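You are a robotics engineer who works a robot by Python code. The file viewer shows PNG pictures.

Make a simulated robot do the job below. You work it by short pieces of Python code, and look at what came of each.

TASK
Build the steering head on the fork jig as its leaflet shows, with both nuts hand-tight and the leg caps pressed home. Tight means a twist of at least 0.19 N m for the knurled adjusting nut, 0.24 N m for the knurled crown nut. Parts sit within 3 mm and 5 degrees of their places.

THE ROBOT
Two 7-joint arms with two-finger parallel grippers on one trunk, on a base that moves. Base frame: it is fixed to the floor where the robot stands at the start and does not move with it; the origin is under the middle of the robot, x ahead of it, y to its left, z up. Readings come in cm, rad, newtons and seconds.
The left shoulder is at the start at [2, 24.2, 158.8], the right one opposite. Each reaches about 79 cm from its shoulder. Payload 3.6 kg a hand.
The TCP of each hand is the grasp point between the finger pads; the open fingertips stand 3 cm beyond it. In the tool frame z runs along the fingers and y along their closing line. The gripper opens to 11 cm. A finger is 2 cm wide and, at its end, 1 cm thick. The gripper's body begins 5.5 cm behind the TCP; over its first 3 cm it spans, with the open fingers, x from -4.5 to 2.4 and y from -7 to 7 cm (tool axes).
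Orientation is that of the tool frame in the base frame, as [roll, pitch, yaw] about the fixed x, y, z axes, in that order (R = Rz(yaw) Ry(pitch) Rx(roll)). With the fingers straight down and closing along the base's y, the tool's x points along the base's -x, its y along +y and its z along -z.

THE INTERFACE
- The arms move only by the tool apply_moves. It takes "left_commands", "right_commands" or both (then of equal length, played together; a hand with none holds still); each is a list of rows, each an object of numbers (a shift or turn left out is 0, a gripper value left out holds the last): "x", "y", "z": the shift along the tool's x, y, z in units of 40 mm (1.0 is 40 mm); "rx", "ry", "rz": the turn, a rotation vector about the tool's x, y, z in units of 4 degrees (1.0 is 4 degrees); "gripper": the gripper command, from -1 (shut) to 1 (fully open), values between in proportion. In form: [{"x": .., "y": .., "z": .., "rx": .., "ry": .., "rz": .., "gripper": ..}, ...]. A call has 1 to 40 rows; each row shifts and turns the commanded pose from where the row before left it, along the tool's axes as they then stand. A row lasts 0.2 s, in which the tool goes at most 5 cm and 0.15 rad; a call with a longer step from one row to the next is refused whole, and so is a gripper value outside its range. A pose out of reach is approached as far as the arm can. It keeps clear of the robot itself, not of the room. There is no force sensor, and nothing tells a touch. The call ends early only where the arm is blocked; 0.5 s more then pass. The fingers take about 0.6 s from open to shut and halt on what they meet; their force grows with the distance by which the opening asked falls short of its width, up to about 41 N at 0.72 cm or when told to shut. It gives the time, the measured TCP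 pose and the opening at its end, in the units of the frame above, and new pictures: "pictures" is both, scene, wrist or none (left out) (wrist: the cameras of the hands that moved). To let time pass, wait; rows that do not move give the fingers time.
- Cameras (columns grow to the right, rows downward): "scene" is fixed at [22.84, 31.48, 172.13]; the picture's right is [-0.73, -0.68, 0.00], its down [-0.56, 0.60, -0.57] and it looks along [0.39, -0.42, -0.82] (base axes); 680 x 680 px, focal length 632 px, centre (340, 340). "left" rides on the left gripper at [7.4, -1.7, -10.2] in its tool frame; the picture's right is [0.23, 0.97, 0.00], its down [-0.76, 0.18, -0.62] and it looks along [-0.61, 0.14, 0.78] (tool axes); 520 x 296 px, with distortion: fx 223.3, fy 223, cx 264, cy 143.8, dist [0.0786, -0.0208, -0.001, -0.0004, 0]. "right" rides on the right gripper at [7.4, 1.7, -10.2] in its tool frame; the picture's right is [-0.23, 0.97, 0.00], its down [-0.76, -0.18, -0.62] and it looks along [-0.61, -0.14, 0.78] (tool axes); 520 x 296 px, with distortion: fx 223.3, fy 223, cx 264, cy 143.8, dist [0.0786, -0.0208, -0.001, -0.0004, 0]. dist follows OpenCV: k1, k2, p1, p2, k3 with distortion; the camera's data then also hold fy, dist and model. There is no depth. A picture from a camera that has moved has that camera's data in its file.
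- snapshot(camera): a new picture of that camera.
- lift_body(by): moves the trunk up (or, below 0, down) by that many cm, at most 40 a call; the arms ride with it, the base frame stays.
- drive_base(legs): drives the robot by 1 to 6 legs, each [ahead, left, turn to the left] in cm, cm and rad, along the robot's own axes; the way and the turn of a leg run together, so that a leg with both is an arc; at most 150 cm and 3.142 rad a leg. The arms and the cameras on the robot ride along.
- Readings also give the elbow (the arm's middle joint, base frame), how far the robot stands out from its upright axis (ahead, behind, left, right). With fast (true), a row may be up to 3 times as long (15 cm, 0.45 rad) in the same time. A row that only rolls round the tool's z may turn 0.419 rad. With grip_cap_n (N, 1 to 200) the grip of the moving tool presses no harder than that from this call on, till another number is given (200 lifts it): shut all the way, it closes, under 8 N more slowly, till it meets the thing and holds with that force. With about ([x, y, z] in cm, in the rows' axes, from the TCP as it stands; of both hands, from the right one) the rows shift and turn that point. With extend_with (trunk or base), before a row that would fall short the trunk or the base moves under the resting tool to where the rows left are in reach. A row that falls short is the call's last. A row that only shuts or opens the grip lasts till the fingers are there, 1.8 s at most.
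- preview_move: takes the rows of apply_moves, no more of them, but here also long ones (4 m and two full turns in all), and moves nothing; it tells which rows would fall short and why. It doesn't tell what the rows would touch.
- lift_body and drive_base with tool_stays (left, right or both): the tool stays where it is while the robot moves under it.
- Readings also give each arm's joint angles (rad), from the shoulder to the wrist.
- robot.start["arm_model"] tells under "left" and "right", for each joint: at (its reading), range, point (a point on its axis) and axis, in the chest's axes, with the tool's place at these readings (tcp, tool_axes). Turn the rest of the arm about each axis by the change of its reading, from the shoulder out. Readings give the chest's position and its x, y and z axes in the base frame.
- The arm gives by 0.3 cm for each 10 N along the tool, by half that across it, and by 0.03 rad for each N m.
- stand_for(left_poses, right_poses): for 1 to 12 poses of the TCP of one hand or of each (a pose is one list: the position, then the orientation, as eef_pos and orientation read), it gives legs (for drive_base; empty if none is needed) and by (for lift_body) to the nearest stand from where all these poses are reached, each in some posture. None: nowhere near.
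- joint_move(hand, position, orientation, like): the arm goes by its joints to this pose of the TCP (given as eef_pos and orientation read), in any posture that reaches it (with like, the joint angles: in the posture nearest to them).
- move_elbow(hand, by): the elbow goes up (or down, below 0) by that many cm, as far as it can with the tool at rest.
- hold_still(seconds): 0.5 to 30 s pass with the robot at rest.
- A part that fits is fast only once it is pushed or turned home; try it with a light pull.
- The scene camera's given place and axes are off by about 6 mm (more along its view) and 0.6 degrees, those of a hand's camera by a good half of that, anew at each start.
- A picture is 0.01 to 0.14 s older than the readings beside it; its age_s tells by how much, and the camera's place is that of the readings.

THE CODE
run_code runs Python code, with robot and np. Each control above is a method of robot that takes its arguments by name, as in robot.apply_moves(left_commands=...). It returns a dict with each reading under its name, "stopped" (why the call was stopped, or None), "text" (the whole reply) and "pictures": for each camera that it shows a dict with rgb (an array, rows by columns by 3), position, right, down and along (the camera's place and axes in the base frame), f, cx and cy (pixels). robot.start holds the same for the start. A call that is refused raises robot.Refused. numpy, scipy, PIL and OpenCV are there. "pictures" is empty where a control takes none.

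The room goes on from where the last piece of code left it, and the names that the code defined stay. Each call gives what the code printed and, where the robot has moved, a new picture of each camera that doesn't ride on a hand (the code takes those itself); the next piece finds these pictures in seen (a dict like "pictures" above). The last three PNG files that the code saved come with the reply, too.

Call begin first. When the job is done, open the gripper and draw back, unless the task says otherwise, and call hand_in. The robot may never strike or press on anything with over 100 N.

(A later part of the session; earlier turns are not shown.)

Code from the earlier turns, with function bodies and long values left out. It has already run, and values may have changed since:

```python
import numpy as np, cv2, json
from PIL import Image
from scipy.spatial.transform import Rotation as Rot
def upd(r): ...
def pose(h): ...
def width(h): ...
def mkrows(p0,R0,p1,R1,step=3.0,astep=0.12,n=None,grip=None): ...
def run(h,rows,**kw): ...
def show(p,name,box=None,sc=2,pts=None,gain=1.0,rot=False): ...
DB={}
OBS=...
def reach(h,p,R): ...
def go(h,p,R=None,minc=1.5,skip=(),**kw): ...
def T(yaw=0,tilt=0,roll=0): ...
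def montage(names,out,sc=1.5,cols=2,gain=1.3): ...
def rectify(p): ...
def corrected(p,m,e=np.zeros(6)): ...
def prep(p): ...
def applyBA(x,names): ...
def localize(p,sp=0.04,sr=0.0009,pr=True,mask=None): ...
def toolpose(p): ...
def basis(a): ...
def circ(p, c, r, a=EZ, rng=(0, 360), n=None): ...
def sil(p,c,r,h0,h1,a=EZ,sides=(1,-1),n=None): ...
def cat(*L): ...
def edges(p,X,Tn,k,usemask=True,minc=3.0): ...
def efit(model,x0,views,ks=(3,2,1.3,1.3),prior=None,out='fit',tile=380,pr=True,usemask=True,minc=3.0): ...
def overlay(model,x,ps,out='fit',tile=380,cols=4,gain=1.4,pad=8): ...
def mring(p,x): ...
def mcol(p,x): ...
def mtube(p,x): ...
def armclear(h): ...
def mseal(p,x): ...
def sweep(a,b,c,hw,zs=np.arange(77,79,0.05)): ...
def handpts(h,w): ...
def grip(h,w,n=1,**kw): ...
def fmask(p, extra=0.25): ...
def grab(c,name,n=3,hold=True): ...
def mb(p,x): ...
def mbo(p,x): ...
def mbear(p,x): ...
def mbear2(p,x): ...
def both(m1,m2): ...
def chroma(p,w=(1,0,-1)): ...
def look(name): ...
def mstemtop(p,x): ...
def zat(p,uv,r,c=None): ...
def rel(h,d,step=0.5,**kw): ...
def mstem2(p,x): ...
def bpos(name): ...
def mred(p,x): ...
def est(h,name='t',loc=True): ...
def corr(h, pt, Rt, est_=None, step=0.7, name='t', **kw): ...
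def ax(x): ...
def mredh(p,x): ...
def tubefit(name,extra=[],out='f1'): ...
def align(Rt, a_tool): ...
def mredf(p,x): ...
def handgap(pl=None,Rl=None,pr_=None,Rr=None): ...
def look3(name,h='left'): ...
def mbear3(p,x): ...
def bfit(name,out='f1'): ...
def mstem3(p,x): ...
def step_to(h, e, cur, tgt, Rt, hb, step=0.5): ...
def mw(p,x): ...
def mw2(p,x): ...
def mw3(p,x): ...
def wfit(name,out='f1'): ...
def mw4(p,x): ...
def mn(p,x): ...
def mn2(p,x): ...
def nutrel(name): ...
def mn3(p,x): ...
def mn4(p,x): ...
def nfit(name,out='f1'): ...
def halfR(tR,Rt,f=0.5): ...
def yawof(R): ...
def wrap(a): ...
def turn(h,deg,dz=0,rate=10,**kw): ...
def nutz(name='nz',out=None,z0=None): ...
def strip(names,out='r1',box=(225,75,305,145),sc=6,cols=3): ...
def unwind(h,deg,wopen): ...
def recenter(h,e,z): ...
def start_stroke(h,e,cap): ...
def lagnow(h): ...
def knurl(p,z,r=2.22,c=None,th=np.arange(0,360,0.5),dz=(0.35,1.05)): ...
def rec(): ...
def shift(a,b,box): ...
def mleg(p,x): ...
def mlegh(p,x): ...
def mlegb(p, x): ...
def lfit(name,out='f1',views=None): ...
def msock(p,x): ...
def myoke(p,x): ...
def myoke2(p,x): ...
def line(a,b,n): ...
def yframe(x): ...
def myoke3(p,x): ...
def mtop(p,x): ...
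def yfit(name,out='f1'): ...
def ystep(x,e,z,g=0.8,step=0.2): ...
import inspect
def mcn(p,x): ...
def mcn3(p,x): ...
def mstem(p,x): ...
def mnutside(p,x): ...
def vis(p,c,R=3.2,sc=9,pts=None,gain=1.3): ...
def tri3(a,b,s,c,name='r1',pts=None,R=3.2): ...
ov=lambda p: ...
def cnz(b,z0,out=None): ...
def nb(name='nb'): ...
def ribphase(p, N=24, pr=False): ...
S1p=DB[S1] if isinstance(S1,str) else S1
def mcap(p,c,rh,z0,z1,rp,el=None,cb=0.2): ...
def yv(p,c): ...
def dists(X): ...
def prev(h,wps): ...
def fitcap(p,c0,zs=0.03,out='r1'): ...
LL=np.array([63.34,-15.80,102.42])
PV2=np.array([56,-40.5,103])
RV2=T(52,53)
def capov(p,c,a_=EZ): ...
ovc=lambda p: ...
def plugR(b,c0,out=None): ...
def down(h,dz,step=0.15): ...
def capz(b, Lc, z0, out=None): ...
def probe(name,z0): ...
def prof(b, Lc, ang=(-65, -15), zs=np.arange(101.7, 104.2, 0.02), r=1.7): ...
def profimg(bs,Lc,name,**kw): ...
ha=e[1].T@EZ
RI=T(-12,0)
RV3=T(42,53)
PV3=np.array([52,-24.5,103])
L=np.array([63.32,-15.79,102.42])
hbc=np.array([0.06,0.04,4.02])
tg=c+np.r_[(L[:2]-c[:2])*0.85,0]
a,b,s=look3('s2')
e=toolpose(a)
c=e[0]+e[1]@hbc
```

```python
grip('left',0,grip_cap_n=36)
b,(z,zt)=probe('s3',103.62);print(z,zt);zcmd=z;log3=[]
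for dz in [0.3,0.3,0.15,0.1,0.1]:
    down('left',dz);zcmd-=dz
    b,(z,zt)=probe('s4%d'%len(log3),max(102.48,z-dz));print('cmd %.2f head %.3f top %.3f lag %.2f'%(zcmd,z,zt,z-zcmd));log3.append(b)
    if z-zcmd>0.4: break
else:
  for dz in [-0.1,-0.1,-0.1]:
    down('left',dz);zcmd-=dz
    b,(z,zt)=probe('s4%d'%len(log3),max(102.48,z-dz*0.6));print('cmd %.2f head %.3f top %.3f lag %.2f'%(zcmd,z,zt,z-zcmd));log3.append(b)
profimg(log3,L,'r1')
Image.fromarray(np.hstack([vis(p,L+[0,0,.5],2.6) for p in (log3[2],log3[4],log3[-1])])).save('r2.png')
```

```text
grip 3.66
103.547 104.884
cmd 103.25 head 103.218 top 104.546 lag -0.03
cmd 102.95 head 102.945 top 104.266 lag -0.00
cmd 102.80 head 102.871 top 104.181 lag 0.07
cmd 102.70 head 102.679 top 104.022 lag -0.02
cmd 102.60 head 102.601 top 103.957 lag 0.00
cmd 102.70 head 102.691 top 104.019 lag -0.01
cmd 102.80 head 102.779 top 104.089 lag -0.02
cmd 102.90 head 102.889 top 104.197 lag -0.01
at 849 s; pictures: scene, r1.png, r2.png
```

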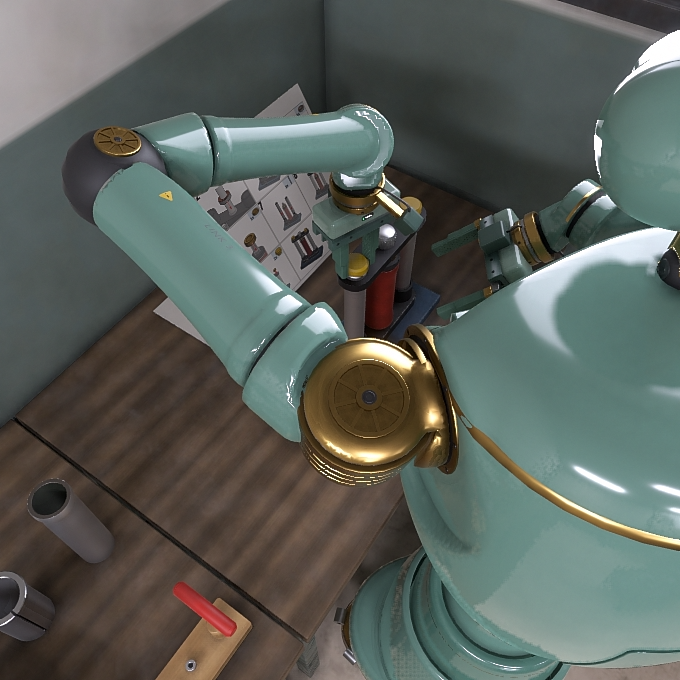

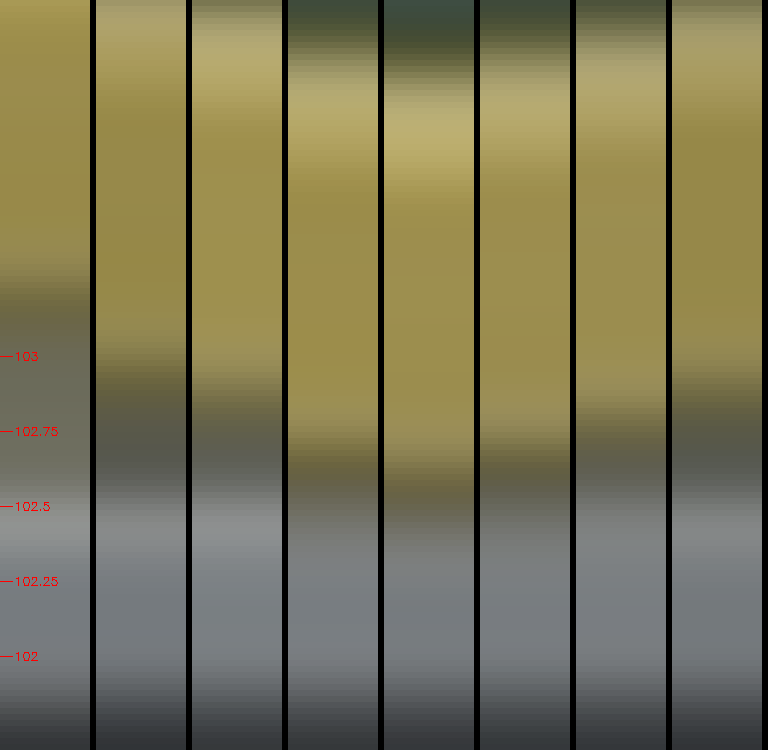

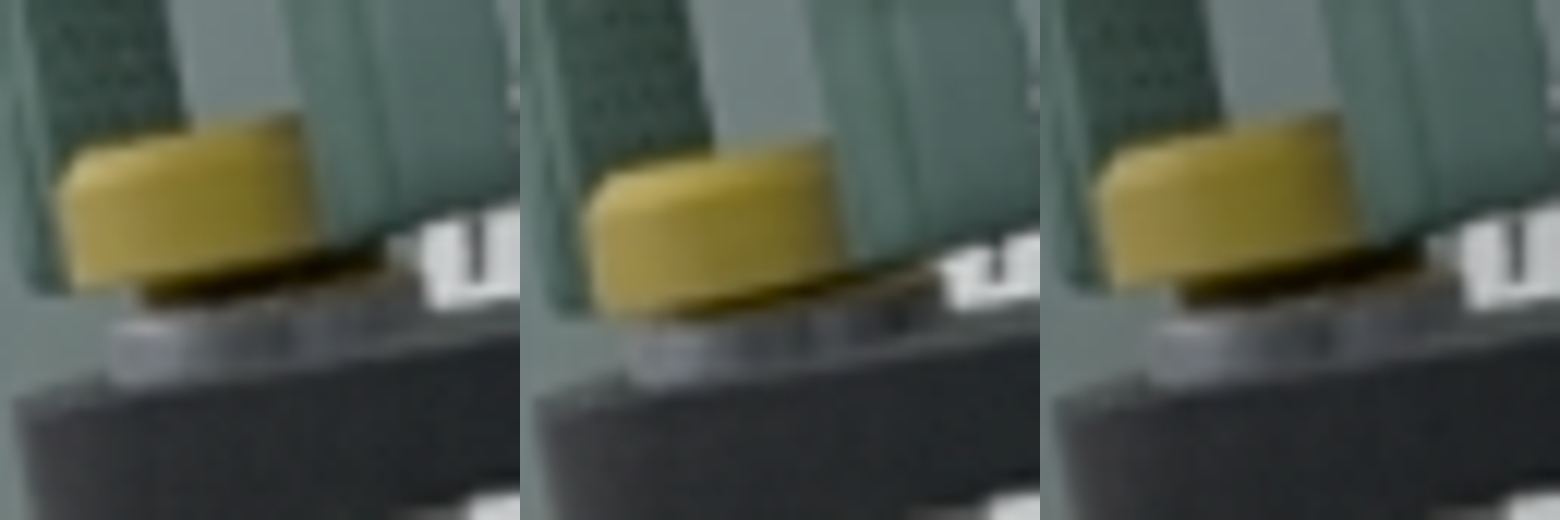

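```python
log4=[]
for dz in [0.5,0.3,0.4,0.35]:
    down('left',dz);zcmd-=dz
    b,(z,zt)=probe('s5%d'%len(log4),102.5);print('cmd %.2f head %.3f top %.3f lag %.2f'%(zcmd,z,zt,z-zcmd));log4.append(b)
zseat=z
down('left',-1.05,0.2);zcmd+=1.05
for i in range(9):
    down('left',-0.05);zcmd+=0.05
    b,(z,zt)=probe('s5%d'%len(log4),max(z,102.48));print('cmd %.2f head %.3f top %.3f lag %.2f'%(zcmd,z,zt,z-zcmd));log4.append(b)
    if z>zseat+0.12: break
profimg(log3[3:5]+log4,L,'r1',ang=(-35,5))
Image.fromarray(np.hstack([vis(p,L+[0,0,.5],2.6) for p in (log3[4],log4[3],log4[-1])])).save('r2.png')
```

```text
cmd 102.40 head 102.475 top 103.840 lag 0.08
cmd 102.10 head 102.519 top 103.884 lag 0.42
cmd 101.70 head 102.498 top 103.865 lag 0.80
cmd 101.35 head 102.486 top 103.854 lag 1.14
cmd 102.45 head 102.488 top 103.859 lag 0.04
cmd 102.50 head 102.494 top 103.859 lag -0.00
cmd 102.55 head 102.504 top 103.863 lag -0.04
cmd 102.60 head 102.497 top 103.860 lag -0.10
cmd 102.65 head 102.492 top 103.856 lag -0.15
cmd 102.70 head 102.485 top 103.856 lag -0.21
cmd 102.75 head 102.483 top 103.851 lag -0.26
cmd 102.80 head 102.507 top 103.888 lag -0.29
cmd 102.85 head 102.523 top 103.884 lag -0.32
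at 864 s; pictures: scene, r1.png, r2.png
```

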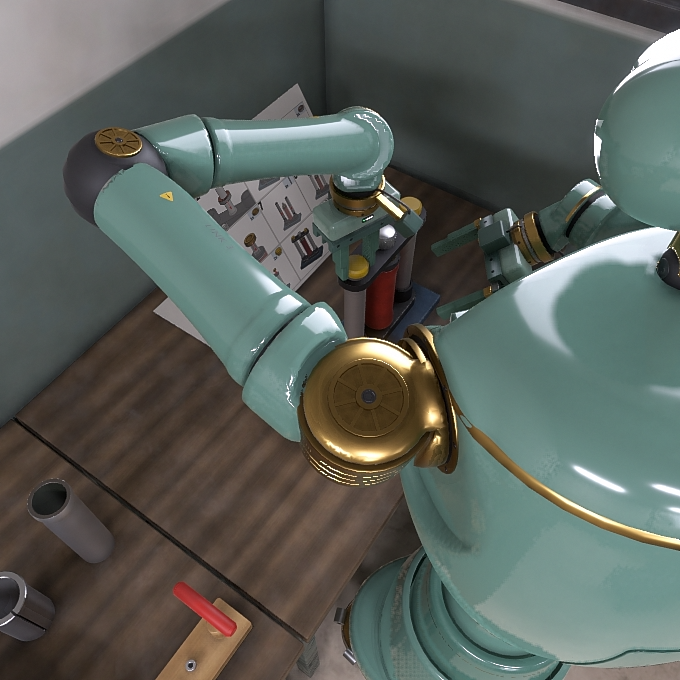

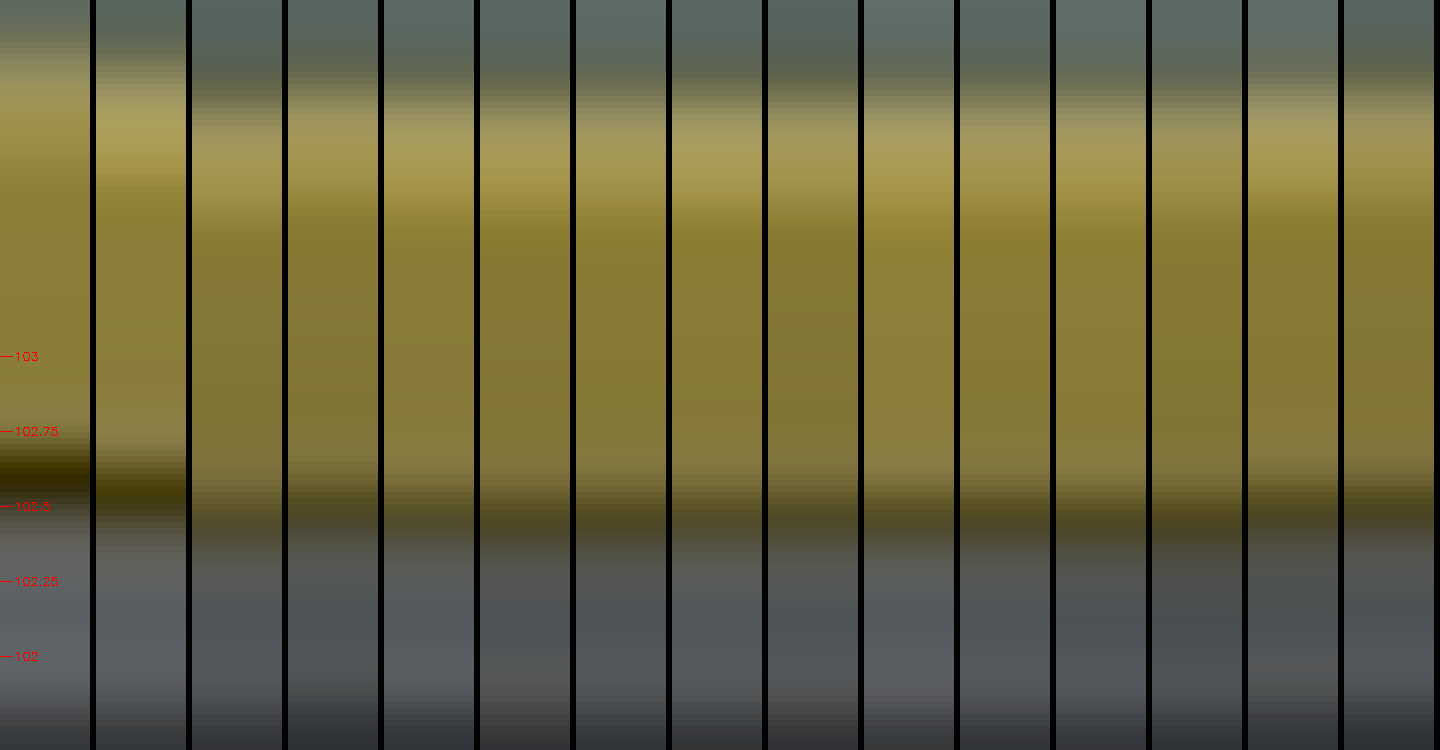

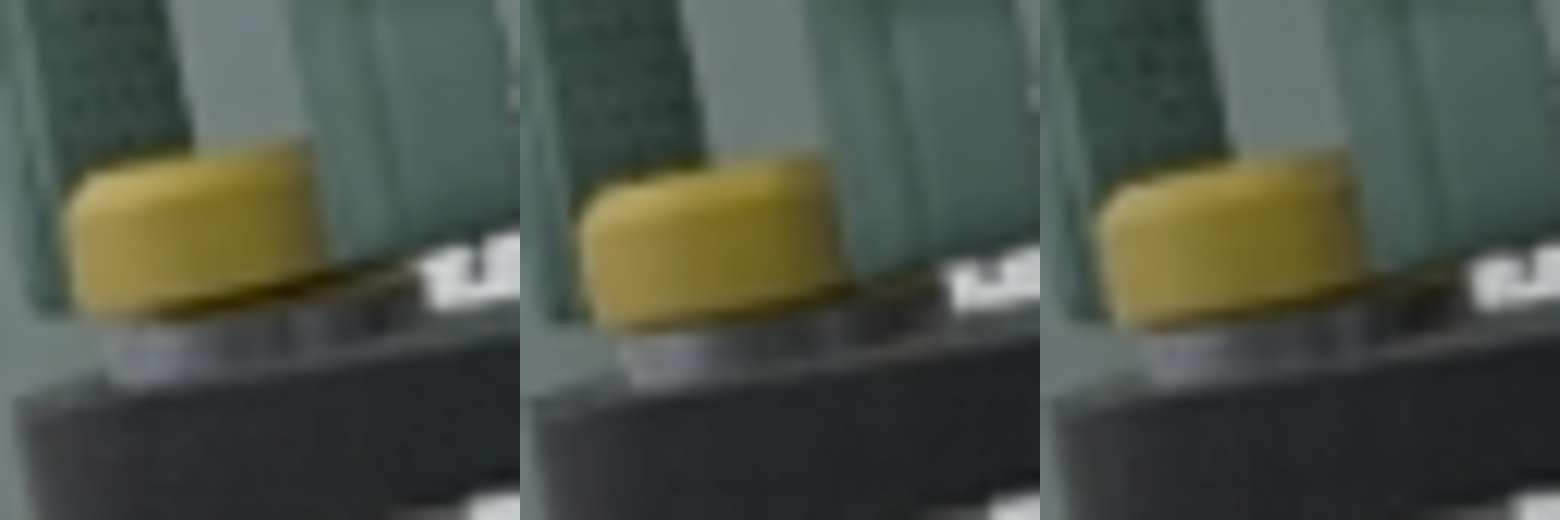

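```python
down('left',1.25,0.15);zcmd-=1.25
b,(z,zt)=probe('s6',102.49);print('cmd %.2f head %.3f top %.3f lag %.2f'%(zcmd,z,zt,z-zcmd))
down('left',-0.8,0.2);zcmd+=0.8
b,(z,zt)=probe('s7',102.49);print('cmd %.2f head %.3f top %.3f lag %.2f'%(zcmd,z,zt,z-zcmd))
e0=est('left','s8')
grip('left',5.2)
e1=est('left','s9');print('spring back',e1[0]-e0[0],np.degrees(Rot.from_matrix(e1[1]@e0[1].T).as_rotvec()))
a,b,s=look3('sa');print(capz(b,L,102.49))
tri3(a,b,s,L+[0,0,0.6],'r1',R=3.2)
strip(['s8','s9'],'r2',box=(220,70,300,155),cols=2)
```

```text
cmd 101.60 head 102.515 top 103.880 lag 0.92
cmd 102.40 head 102.529 top 103.885 lag 0.13
grip 5.25
spring back [ 0.058  0.04  -0.246] [0.008 0.008 0.029]
(np.float64(102.515), np.float64(103.885))
at 870 s; pictures: scene, r1.png, r2.png
```

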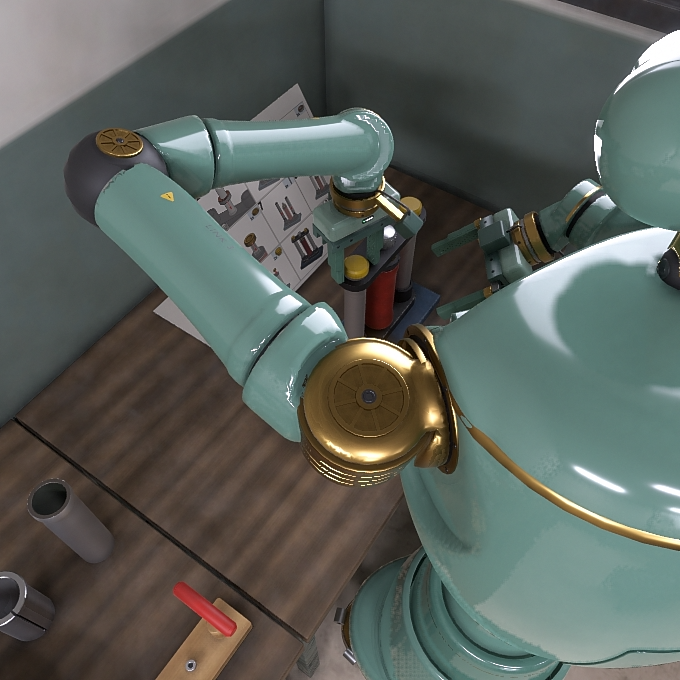

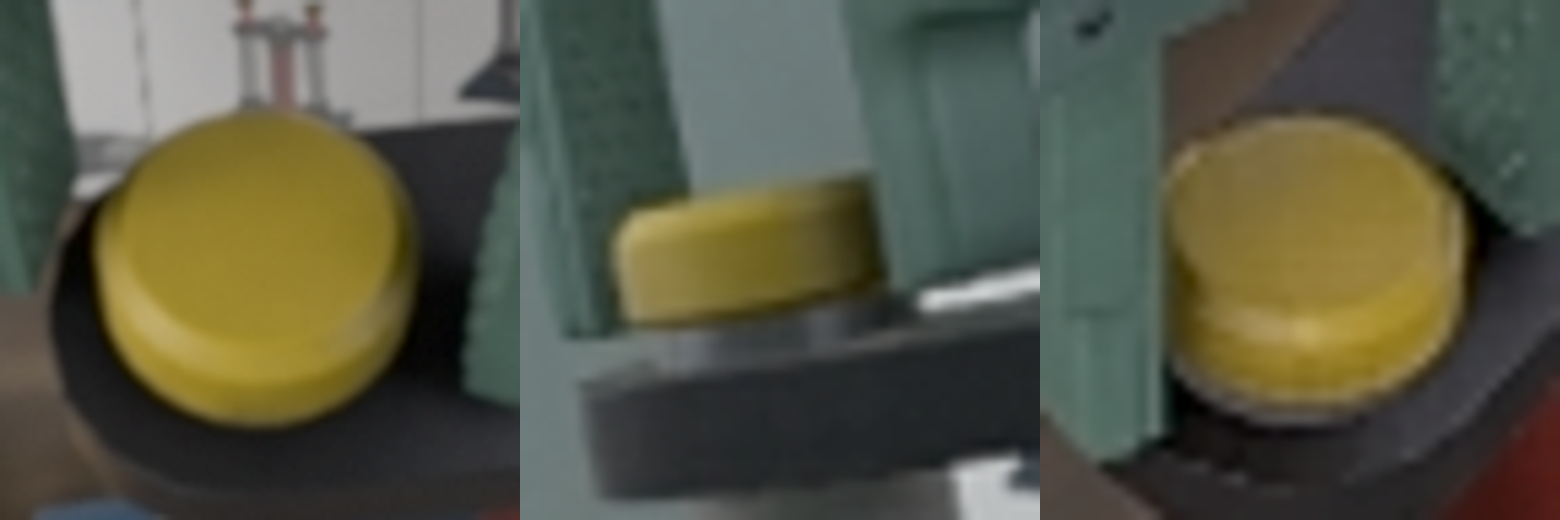

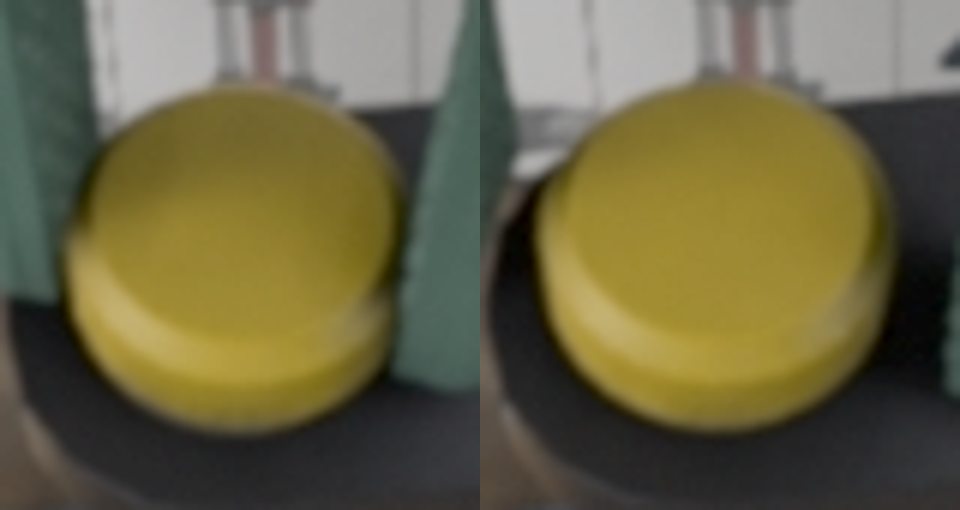

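```python
OBS['capL']=('c',LL[0],LL[1],1.95,103.9)
rel('left',[0,0,6],1.5)
go('left',[62,-8,114],T(-20,10),step=3);armclear('left')
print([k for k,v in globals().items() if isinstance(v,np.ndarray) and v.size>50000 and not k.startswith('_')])
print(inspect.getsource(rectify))
print([k for k in DB][:40])
a,b,s=look3('t0')
montage(['t0l','t0r'],'r1',sc=2.5,cols=1)
```

```text
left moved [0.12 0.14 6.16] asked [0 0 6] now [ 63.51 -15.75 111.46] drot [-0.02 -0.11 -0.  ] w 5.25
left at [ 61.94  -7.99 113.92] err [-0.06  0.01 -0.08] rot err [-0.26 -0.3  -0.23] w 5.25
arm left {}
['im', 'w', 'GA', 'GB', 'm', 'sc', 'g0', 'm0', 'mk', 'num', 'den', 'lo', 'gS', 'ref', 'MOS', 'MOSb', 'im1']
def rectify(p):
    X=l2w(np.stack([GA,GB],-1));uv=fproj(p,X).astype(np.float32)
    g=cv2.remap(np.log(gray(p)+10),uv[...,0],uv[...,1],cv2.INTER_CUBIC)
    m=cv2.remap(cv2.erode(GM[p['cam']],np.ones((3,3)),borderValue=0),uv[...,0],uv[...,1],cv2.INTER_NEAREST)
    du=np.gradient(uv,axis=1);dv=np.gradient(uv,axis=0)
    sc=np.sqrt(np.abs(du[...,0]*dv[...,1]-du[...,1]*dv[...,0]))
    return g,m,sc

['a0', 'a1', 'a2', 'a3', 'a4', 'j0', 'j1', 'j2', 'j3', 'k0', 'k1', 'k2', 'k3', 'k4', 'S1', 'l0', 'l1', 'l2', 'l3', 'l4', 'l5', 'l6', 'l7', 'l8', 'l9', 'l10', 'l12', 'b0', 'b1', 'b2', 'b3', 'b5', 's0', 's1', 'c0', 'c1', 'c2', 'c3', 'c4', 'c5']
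at 873 s; pictures: scene, r1.png
```

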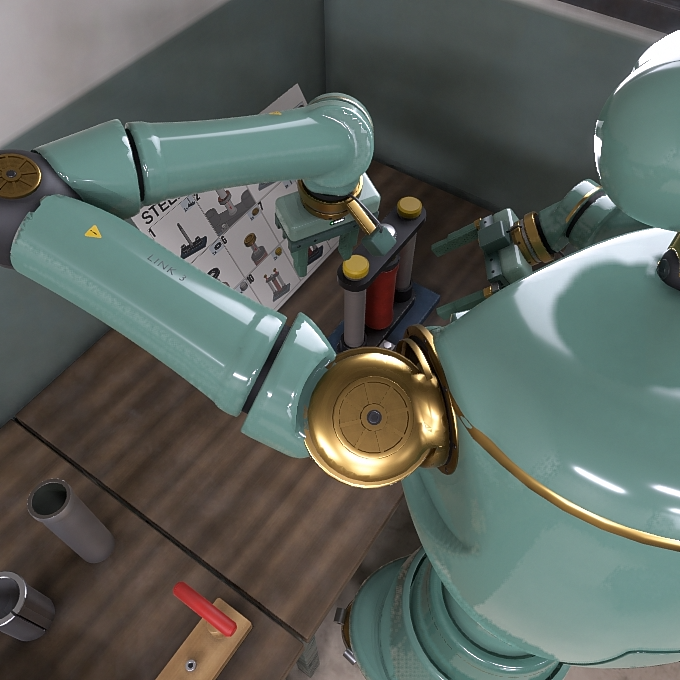

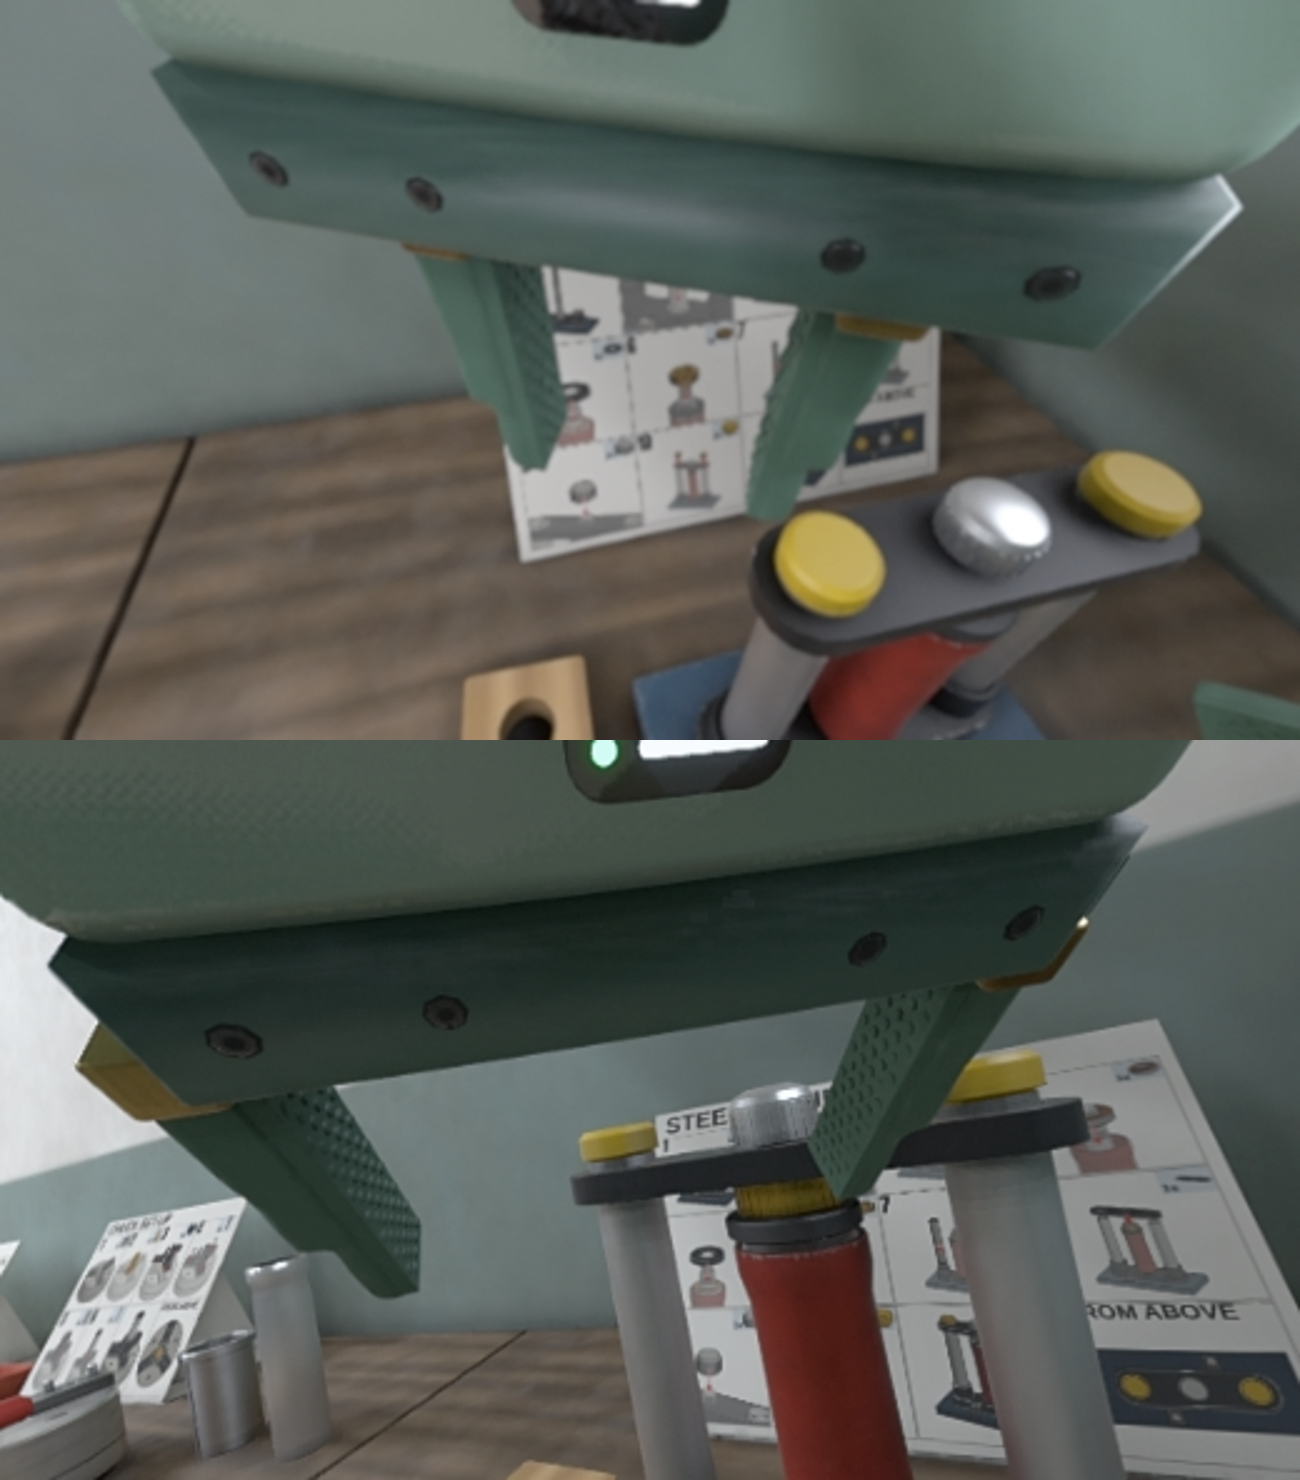

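```python
L=np.array([65.47,-30.62,102.42])
go('right',[52,-38,103],T(47,53),step=2.5)
go('right',PV2,RV2,step=2)
RI=T(-12,0)
go('left',np.r_[L[:2],113],RI,step=3)
go('left',np.r_[L[:2],108.3],RI,step=1.5,minc=1.0);print(handgap());armclear('left')
a,b,s=look3('u0');e=toolpose(a)
x=fitcap(a,np.r_[L[:2],101.47],zs=0.005,out='r2');print('head centre in tool',e[1].T@(x+[0,0,1.6]-e[0]),capz(b,L,102.47))
tgt=x+[0,0,1.6]-RI@[0.08,0.05,2.45]
run('left',mkrows(e[0],e[1],tgt,halfR(e[1],RI,0.5),0.5))
a,b,s=look3('u1_');e=toolpose(a)
x=fitcap(a,np.r_[L[:2],101.47],zs=0.005,out='r2');print('head centre in tool',e[1].T@(x+[0,0,1.6]-e[0]),capz(b,L,102.47))
tri3(a,b,s,L+[0,0,0.6],'r1',R=3.6)
```

```text
right at [ 52.04 -38.15 102.93] err [ 0.04 -0.15 -0.07] rot err [0.24 0.09 0.15] w 10.99
right at [ 56.03 -40.52 103.04] err [ 0.03 -0.02  0.04] rot err [-0.01 -0.02  0.03] w 10.99
left at [ 65.49 -30.83 113.12] err [ 0.02 -0.21  0.12] rot err [-0.06 -0.11  0.16] w 5.25
NEAR {('fing', 'crown'): 2.17, ('fing', 'capR'): 1.55}
left at [ 65.45 -30.59 108.39] err [-0.02  0.03  0.09] rot err [-0.06 -0.11  0.16] w 5.25
8.36
arm left {}
fit [ 65.559 -30.641 101.473] sd [0.008 0.01  0.006] res [(50, 0.33)]
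head centre in tool [-0.141 -0.056  5.261] (np.float64(102.524), np.float64(103.87))
fit [ 65.535 -30.643 101.47 ] sd [0.009 0.008 0.005] res [(49, 0.38)]
head centre in tool [0.164 0.048 2.344] (np.float64(102.523), np.float64(103.899))
at 882 s; pictures: scene, r2.png, r1.png
```

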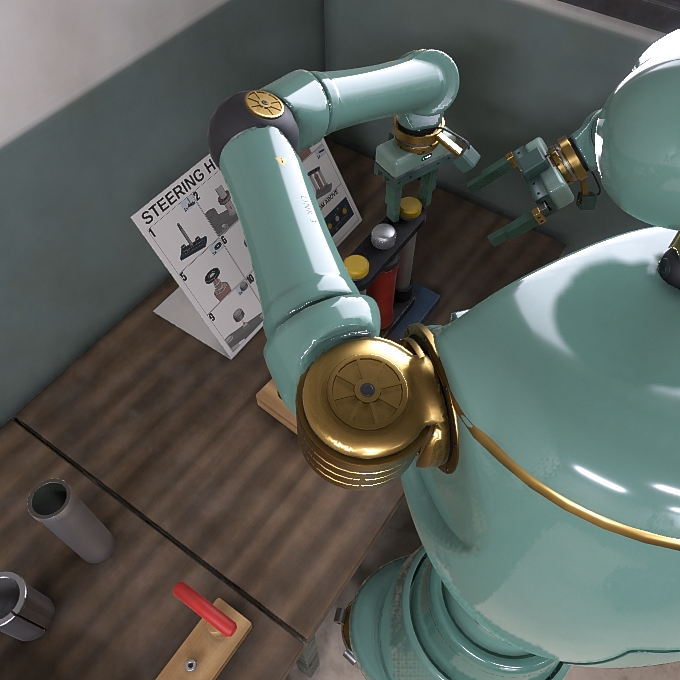

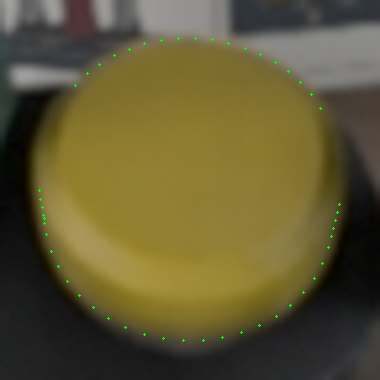

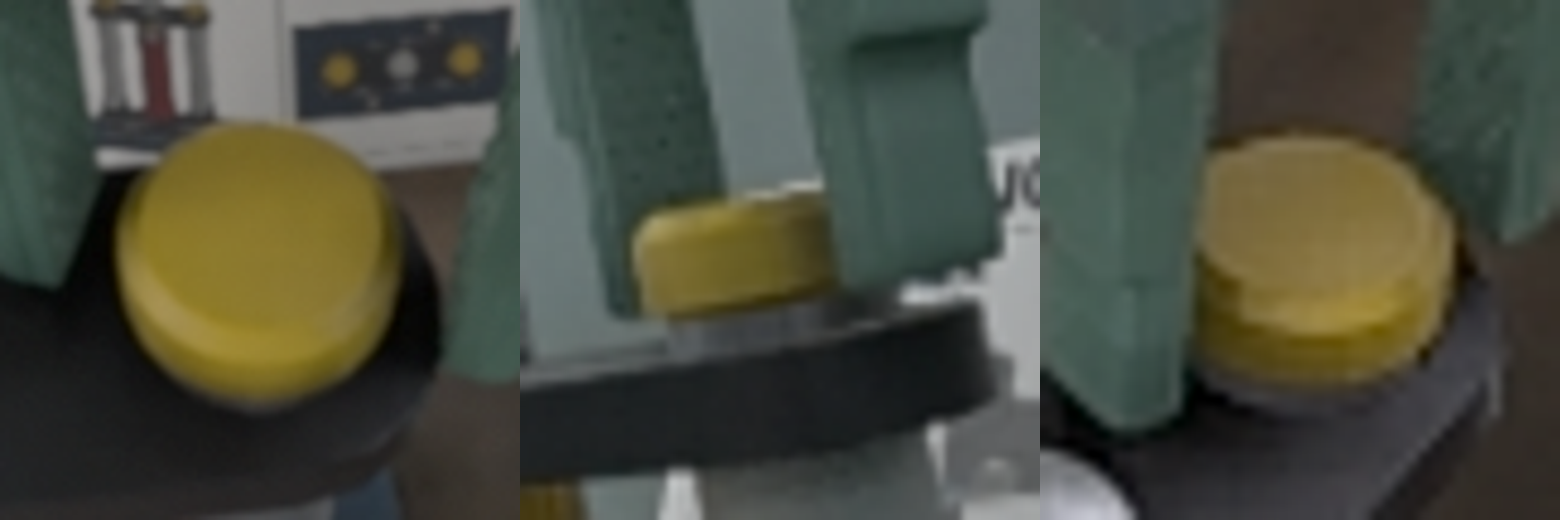

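```python
grip('left',4.3);grip('left',0,grip_cap_n=30)
b,(z,zt)=probe('u2_',102.5);zseat=z;zcmd=z;log5=[b];print(z,zt)
for i in range(6):
    down('left',-0.05);zcmd+=0.05
    b,(z,zt)=probe('u3_%d'%i,z);print('cmd %.2f head %.3f top %.3f lag %.2f'%(zcmd,z,zt,z-zcmd));log5.append(b)
    if z>zseat+0.085 or z-zcmd<-0.2: break
dz=zcmd-zseat+1.0
down('left',dz,0.15);zcmd-=dz
b,(z,zt)=probe('u4_',102.5);print('cmd %.2f head %.3f top %.3f lag %.2f'%(zcmd,z,zt,z-zcmd));log5.append(b)
down('left',-0.85,0.2);zcmd+=0.85
b,(z,zt)=probe('u5_',102.5);print('cmd %.2f head %.3f top %.3f lag %.2f'%(zcmd,z,zt,z-zcmd));log5.append(b)
profimg(log5,L,'r1',ang=(-40,0))
Image.fromarray(np.hstack([vis(p,L+[0,0,.5],2.6) for p in (log5[0],log5[-3],log5[-1])])).save('r2.png')
```

```text
grip 4.43
grip 3.65
102.53 103.89
cmd 102.58 head 102.517 top 103.893 lag -0.06
cmd 102.63 head 102.522 top 103.890 lag -0.11
cmd 102.68 head 102.514 top 103.895 lag -0.17
cmd 102.73 head 102.513 top 103.890 lag -0.22
cmd 101.53 head 102.503 top 103.869 lag 0.97
cmd 102.38 head 102.513 top 103.897 lag 0.13
at 893 s; pictures: scene, r1.png, r2.png
```

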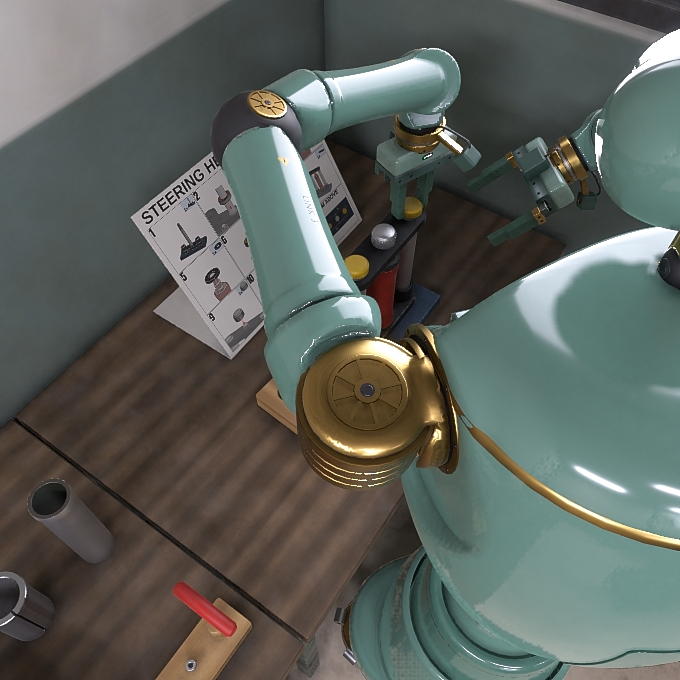

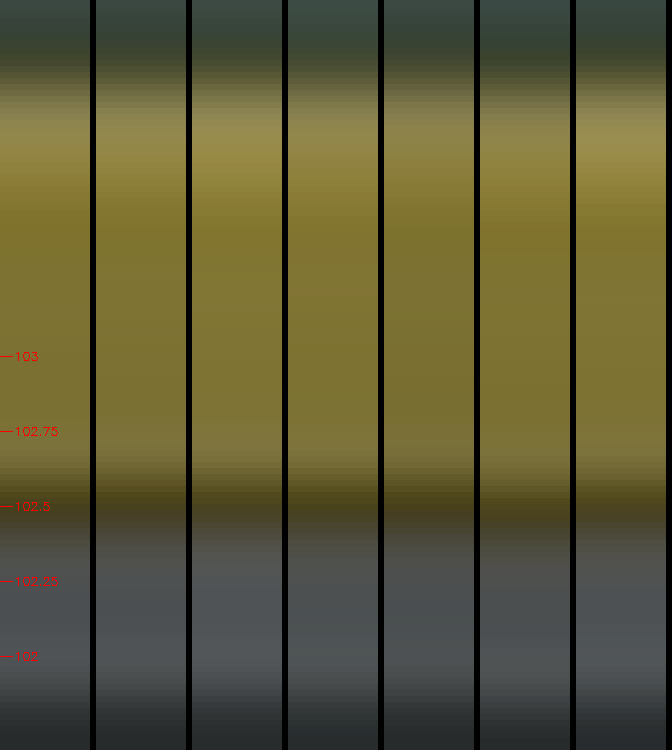

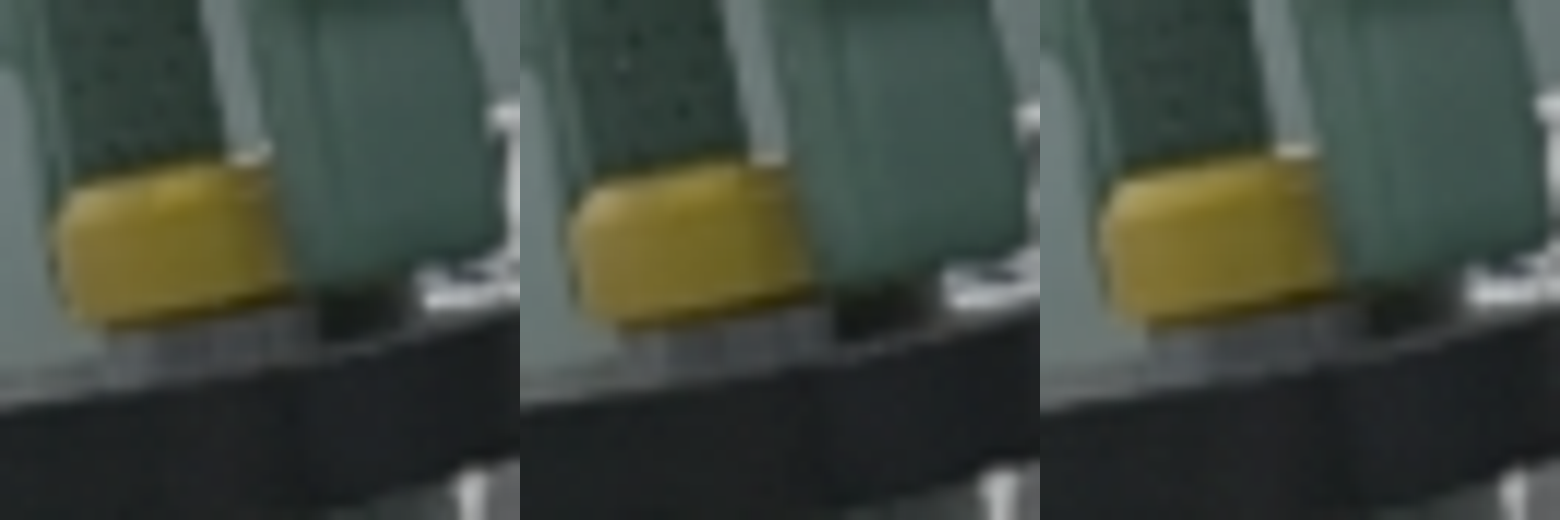

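```python
grip('left',5.3)
rel('left',[0,0,6],1.5)
go('left',[64,-8,115],T(-20,0),step=3)
go('left',[68,10,115],T(-25,0),step=3);armclear('left')
b=grab('right','v0');localize(b);print(capz(b,L,102.5))
go('right',[51,-36,99],T(35,40),step=2.5);armclear('right')
b1=grab('right','v1');localize(b1)
ok=reach('right',[52,-33,88],T(35,45))
if ok:
    go('right',[52,-33,88],T(35,45),step=2.5);armclear('right')
    b2=grab('right','v2');localize(b2)
montage(['v0','v1'],'r1',sc=2.5,cols=1)
montage(['v2'],'r2',sc=2.8,cols=1)
```

```text
grip 5.34
left moved [-0.25  0.12  5.94] asked [0 0 6] now [ 65.37 -30.64 111.26] drot [-0.07  0.01  0.  ] w 5.34
left at [ 64.13  -8.02 115.01] err [ 0.13 -0.02  0.01] rot err [0.05 0.04 0.08] w 5.34
left at [ 67.92   9.97 115.12] err [-0.08 -0.03  0.12] rot err [-0.18 -0.17  0.21] w 5.34
arm left {}
loc 67 rms 0.08 [ 0.042  0.049 -0.015] [0.018 0.003 0.009]
(np.float64(102.525), np.float64(103.883))
right at [ 51.04 -36.    98.98] err [ 0.04  0.   -0.02] rot err [-0.03 -0.15 -0.11] w 10.99
arm right {}
loc 25 rms 0.07 [-0.     0.042  0.063] [ 0.049 -0.086  0.07 ]
right at [ 52.12 -32.78  87.95] err [ 0.12  0.22 -0.05] rot err [ 0.04  0.41 -0.15] w 10.99
arm right {}
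loc 10 rms 0.07 [0.016 0.002 0.072] [ 0.    -0.114 -0.015]
at 903 s; pictures: scene, r1.png, r2.png
```

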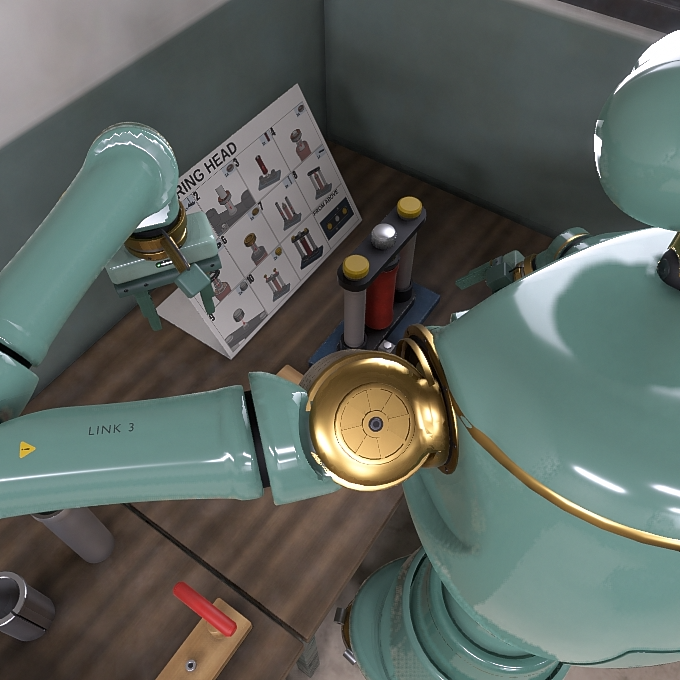

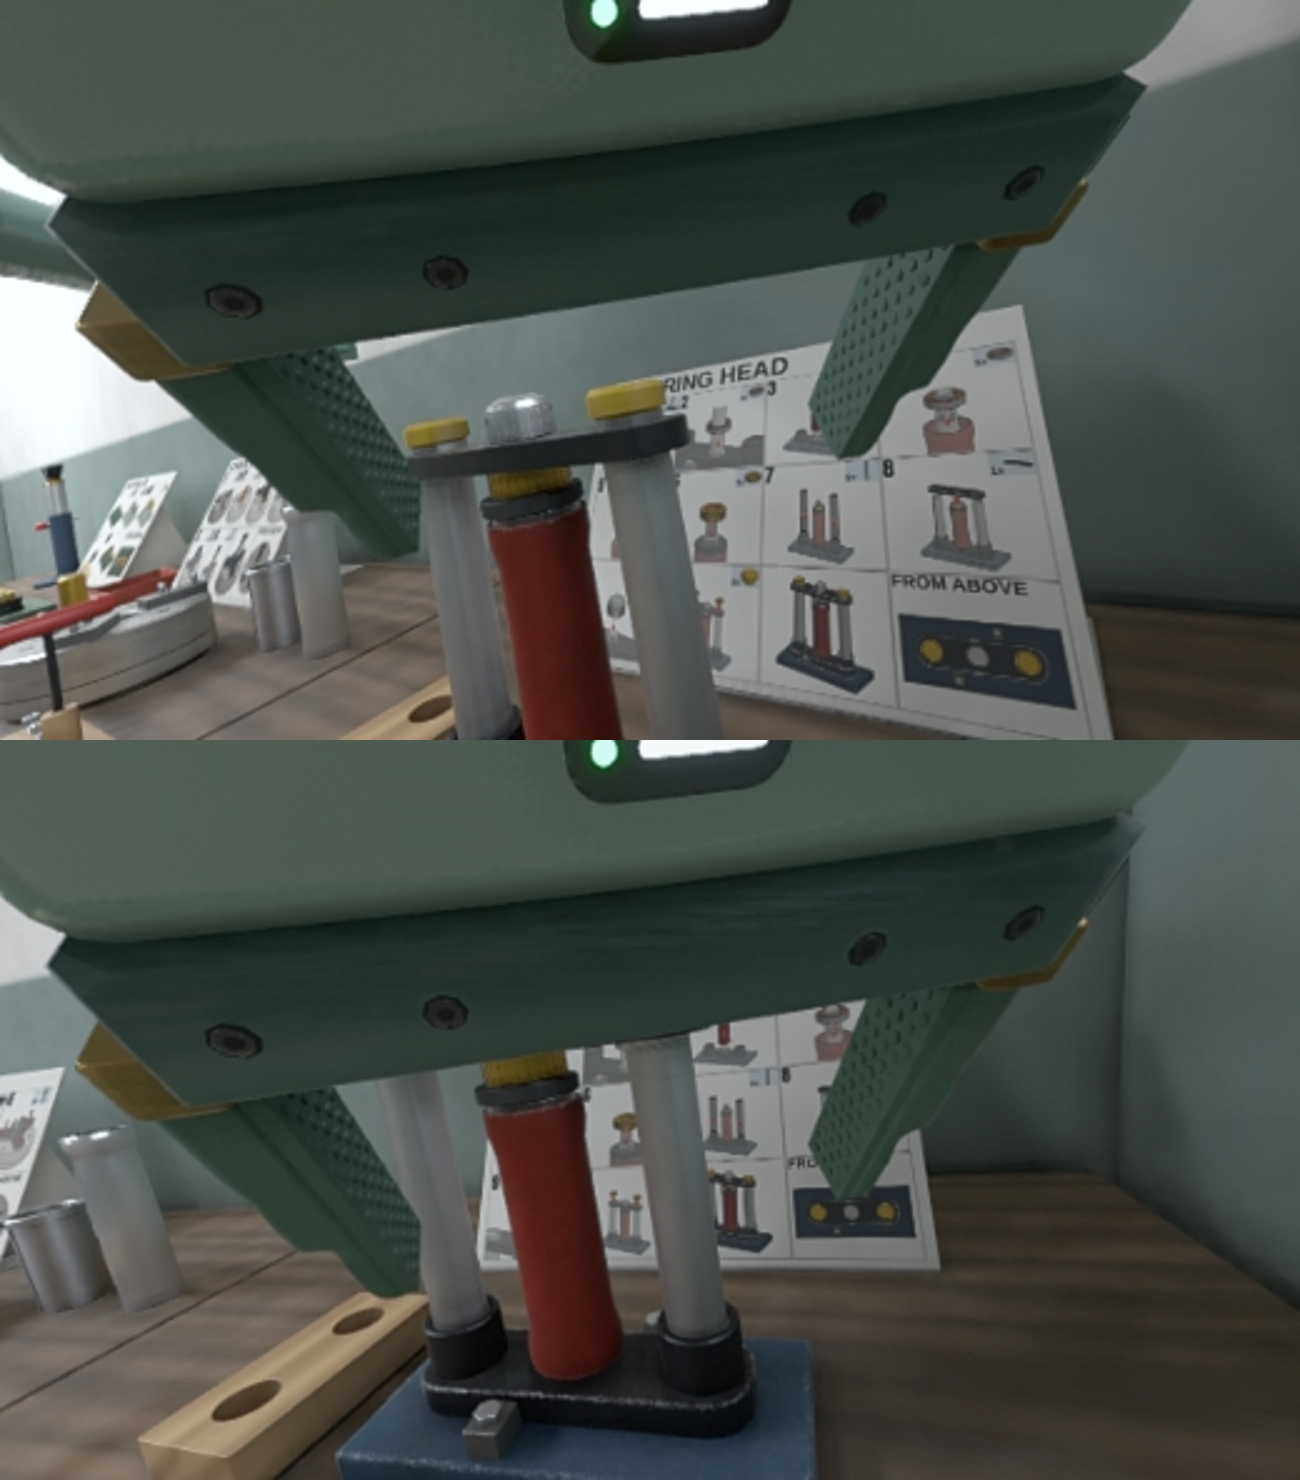

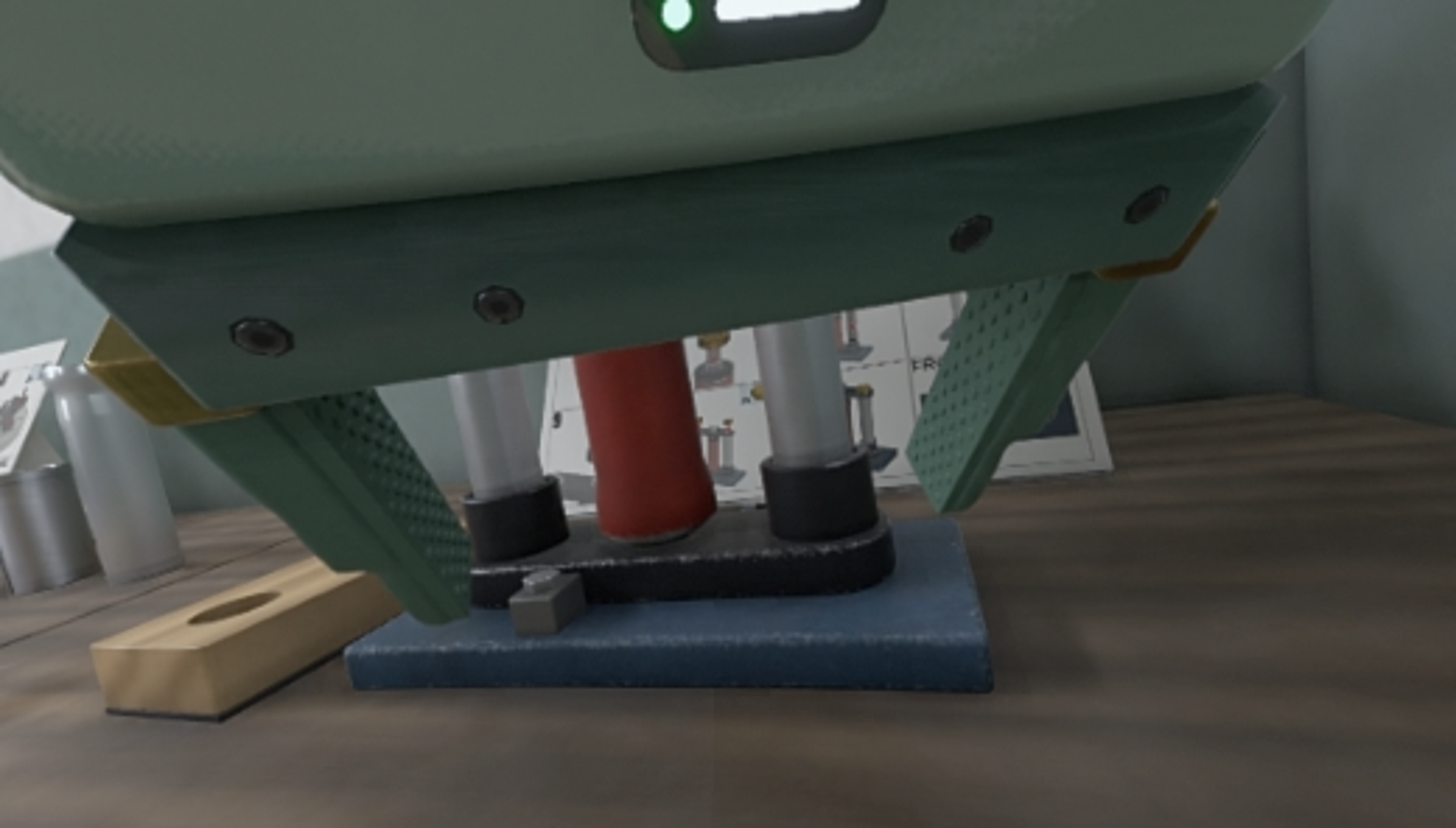

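```python
go('right',[50,-38,100],T(35,40),step=3)
go('right',[47,-42,113],T(10,20),step=3);armclear('right')
grip('left',11,grip_cap_n=200)
go('left',[68,14,116],T(-25,0),step=3);armclear('left')
upd(robot.hold_still(seconds=3))
s=grab('scene','final')
for nm,box in dict(jig=(425,283,447,305),leaflet=(290,120,325,160),leaflet2=(325,205,355,235),sleeve=(5,580,55,635),key=(175,585,235,635),tube=(70,525,115,565)).items():
    print(nm,shift(S1p,s,box))
print(width('left'),width('right'),pose('left')[0],pose('right')[0])
show(s,'r1',(290,170,470,400),5,None,1.2)
```

```text
right at [ 49.83 -38.17  99.99] err [-0.17 -0.17 -0.01] rot err [ 0.13 -0.39  0.29] w 10.99
right at [ 46.95 -42.1  112.94] err [-0.05 -0.1  -0.06] rot err [0.01 0.06 0.13] w 10.99
arm right {'wallR': 6.9}
grip 10.97
left at [ 67.96  14.25 115.94] err [-0.04  0.25 -0.06] rot err [ 0.27 -0.19  0.16] w 10.97
arm left {}
jig (array([-0.05, -0.07]), 0.95)
leaflet (array([0.02, 0.  ]), 0.99)
leaflet2 (array([ 0.01, -0.  ]), 1.0)
sleeve (array([-0., -0.]), 1.0)
key (array([-0.01,  0.01]), 0.99)
tube None
10.97 10.99 [ 67.95  14.28 115.93] [ 46.96 -42.11 112.94]
at 912 s; pictures: scene, r1.png
```

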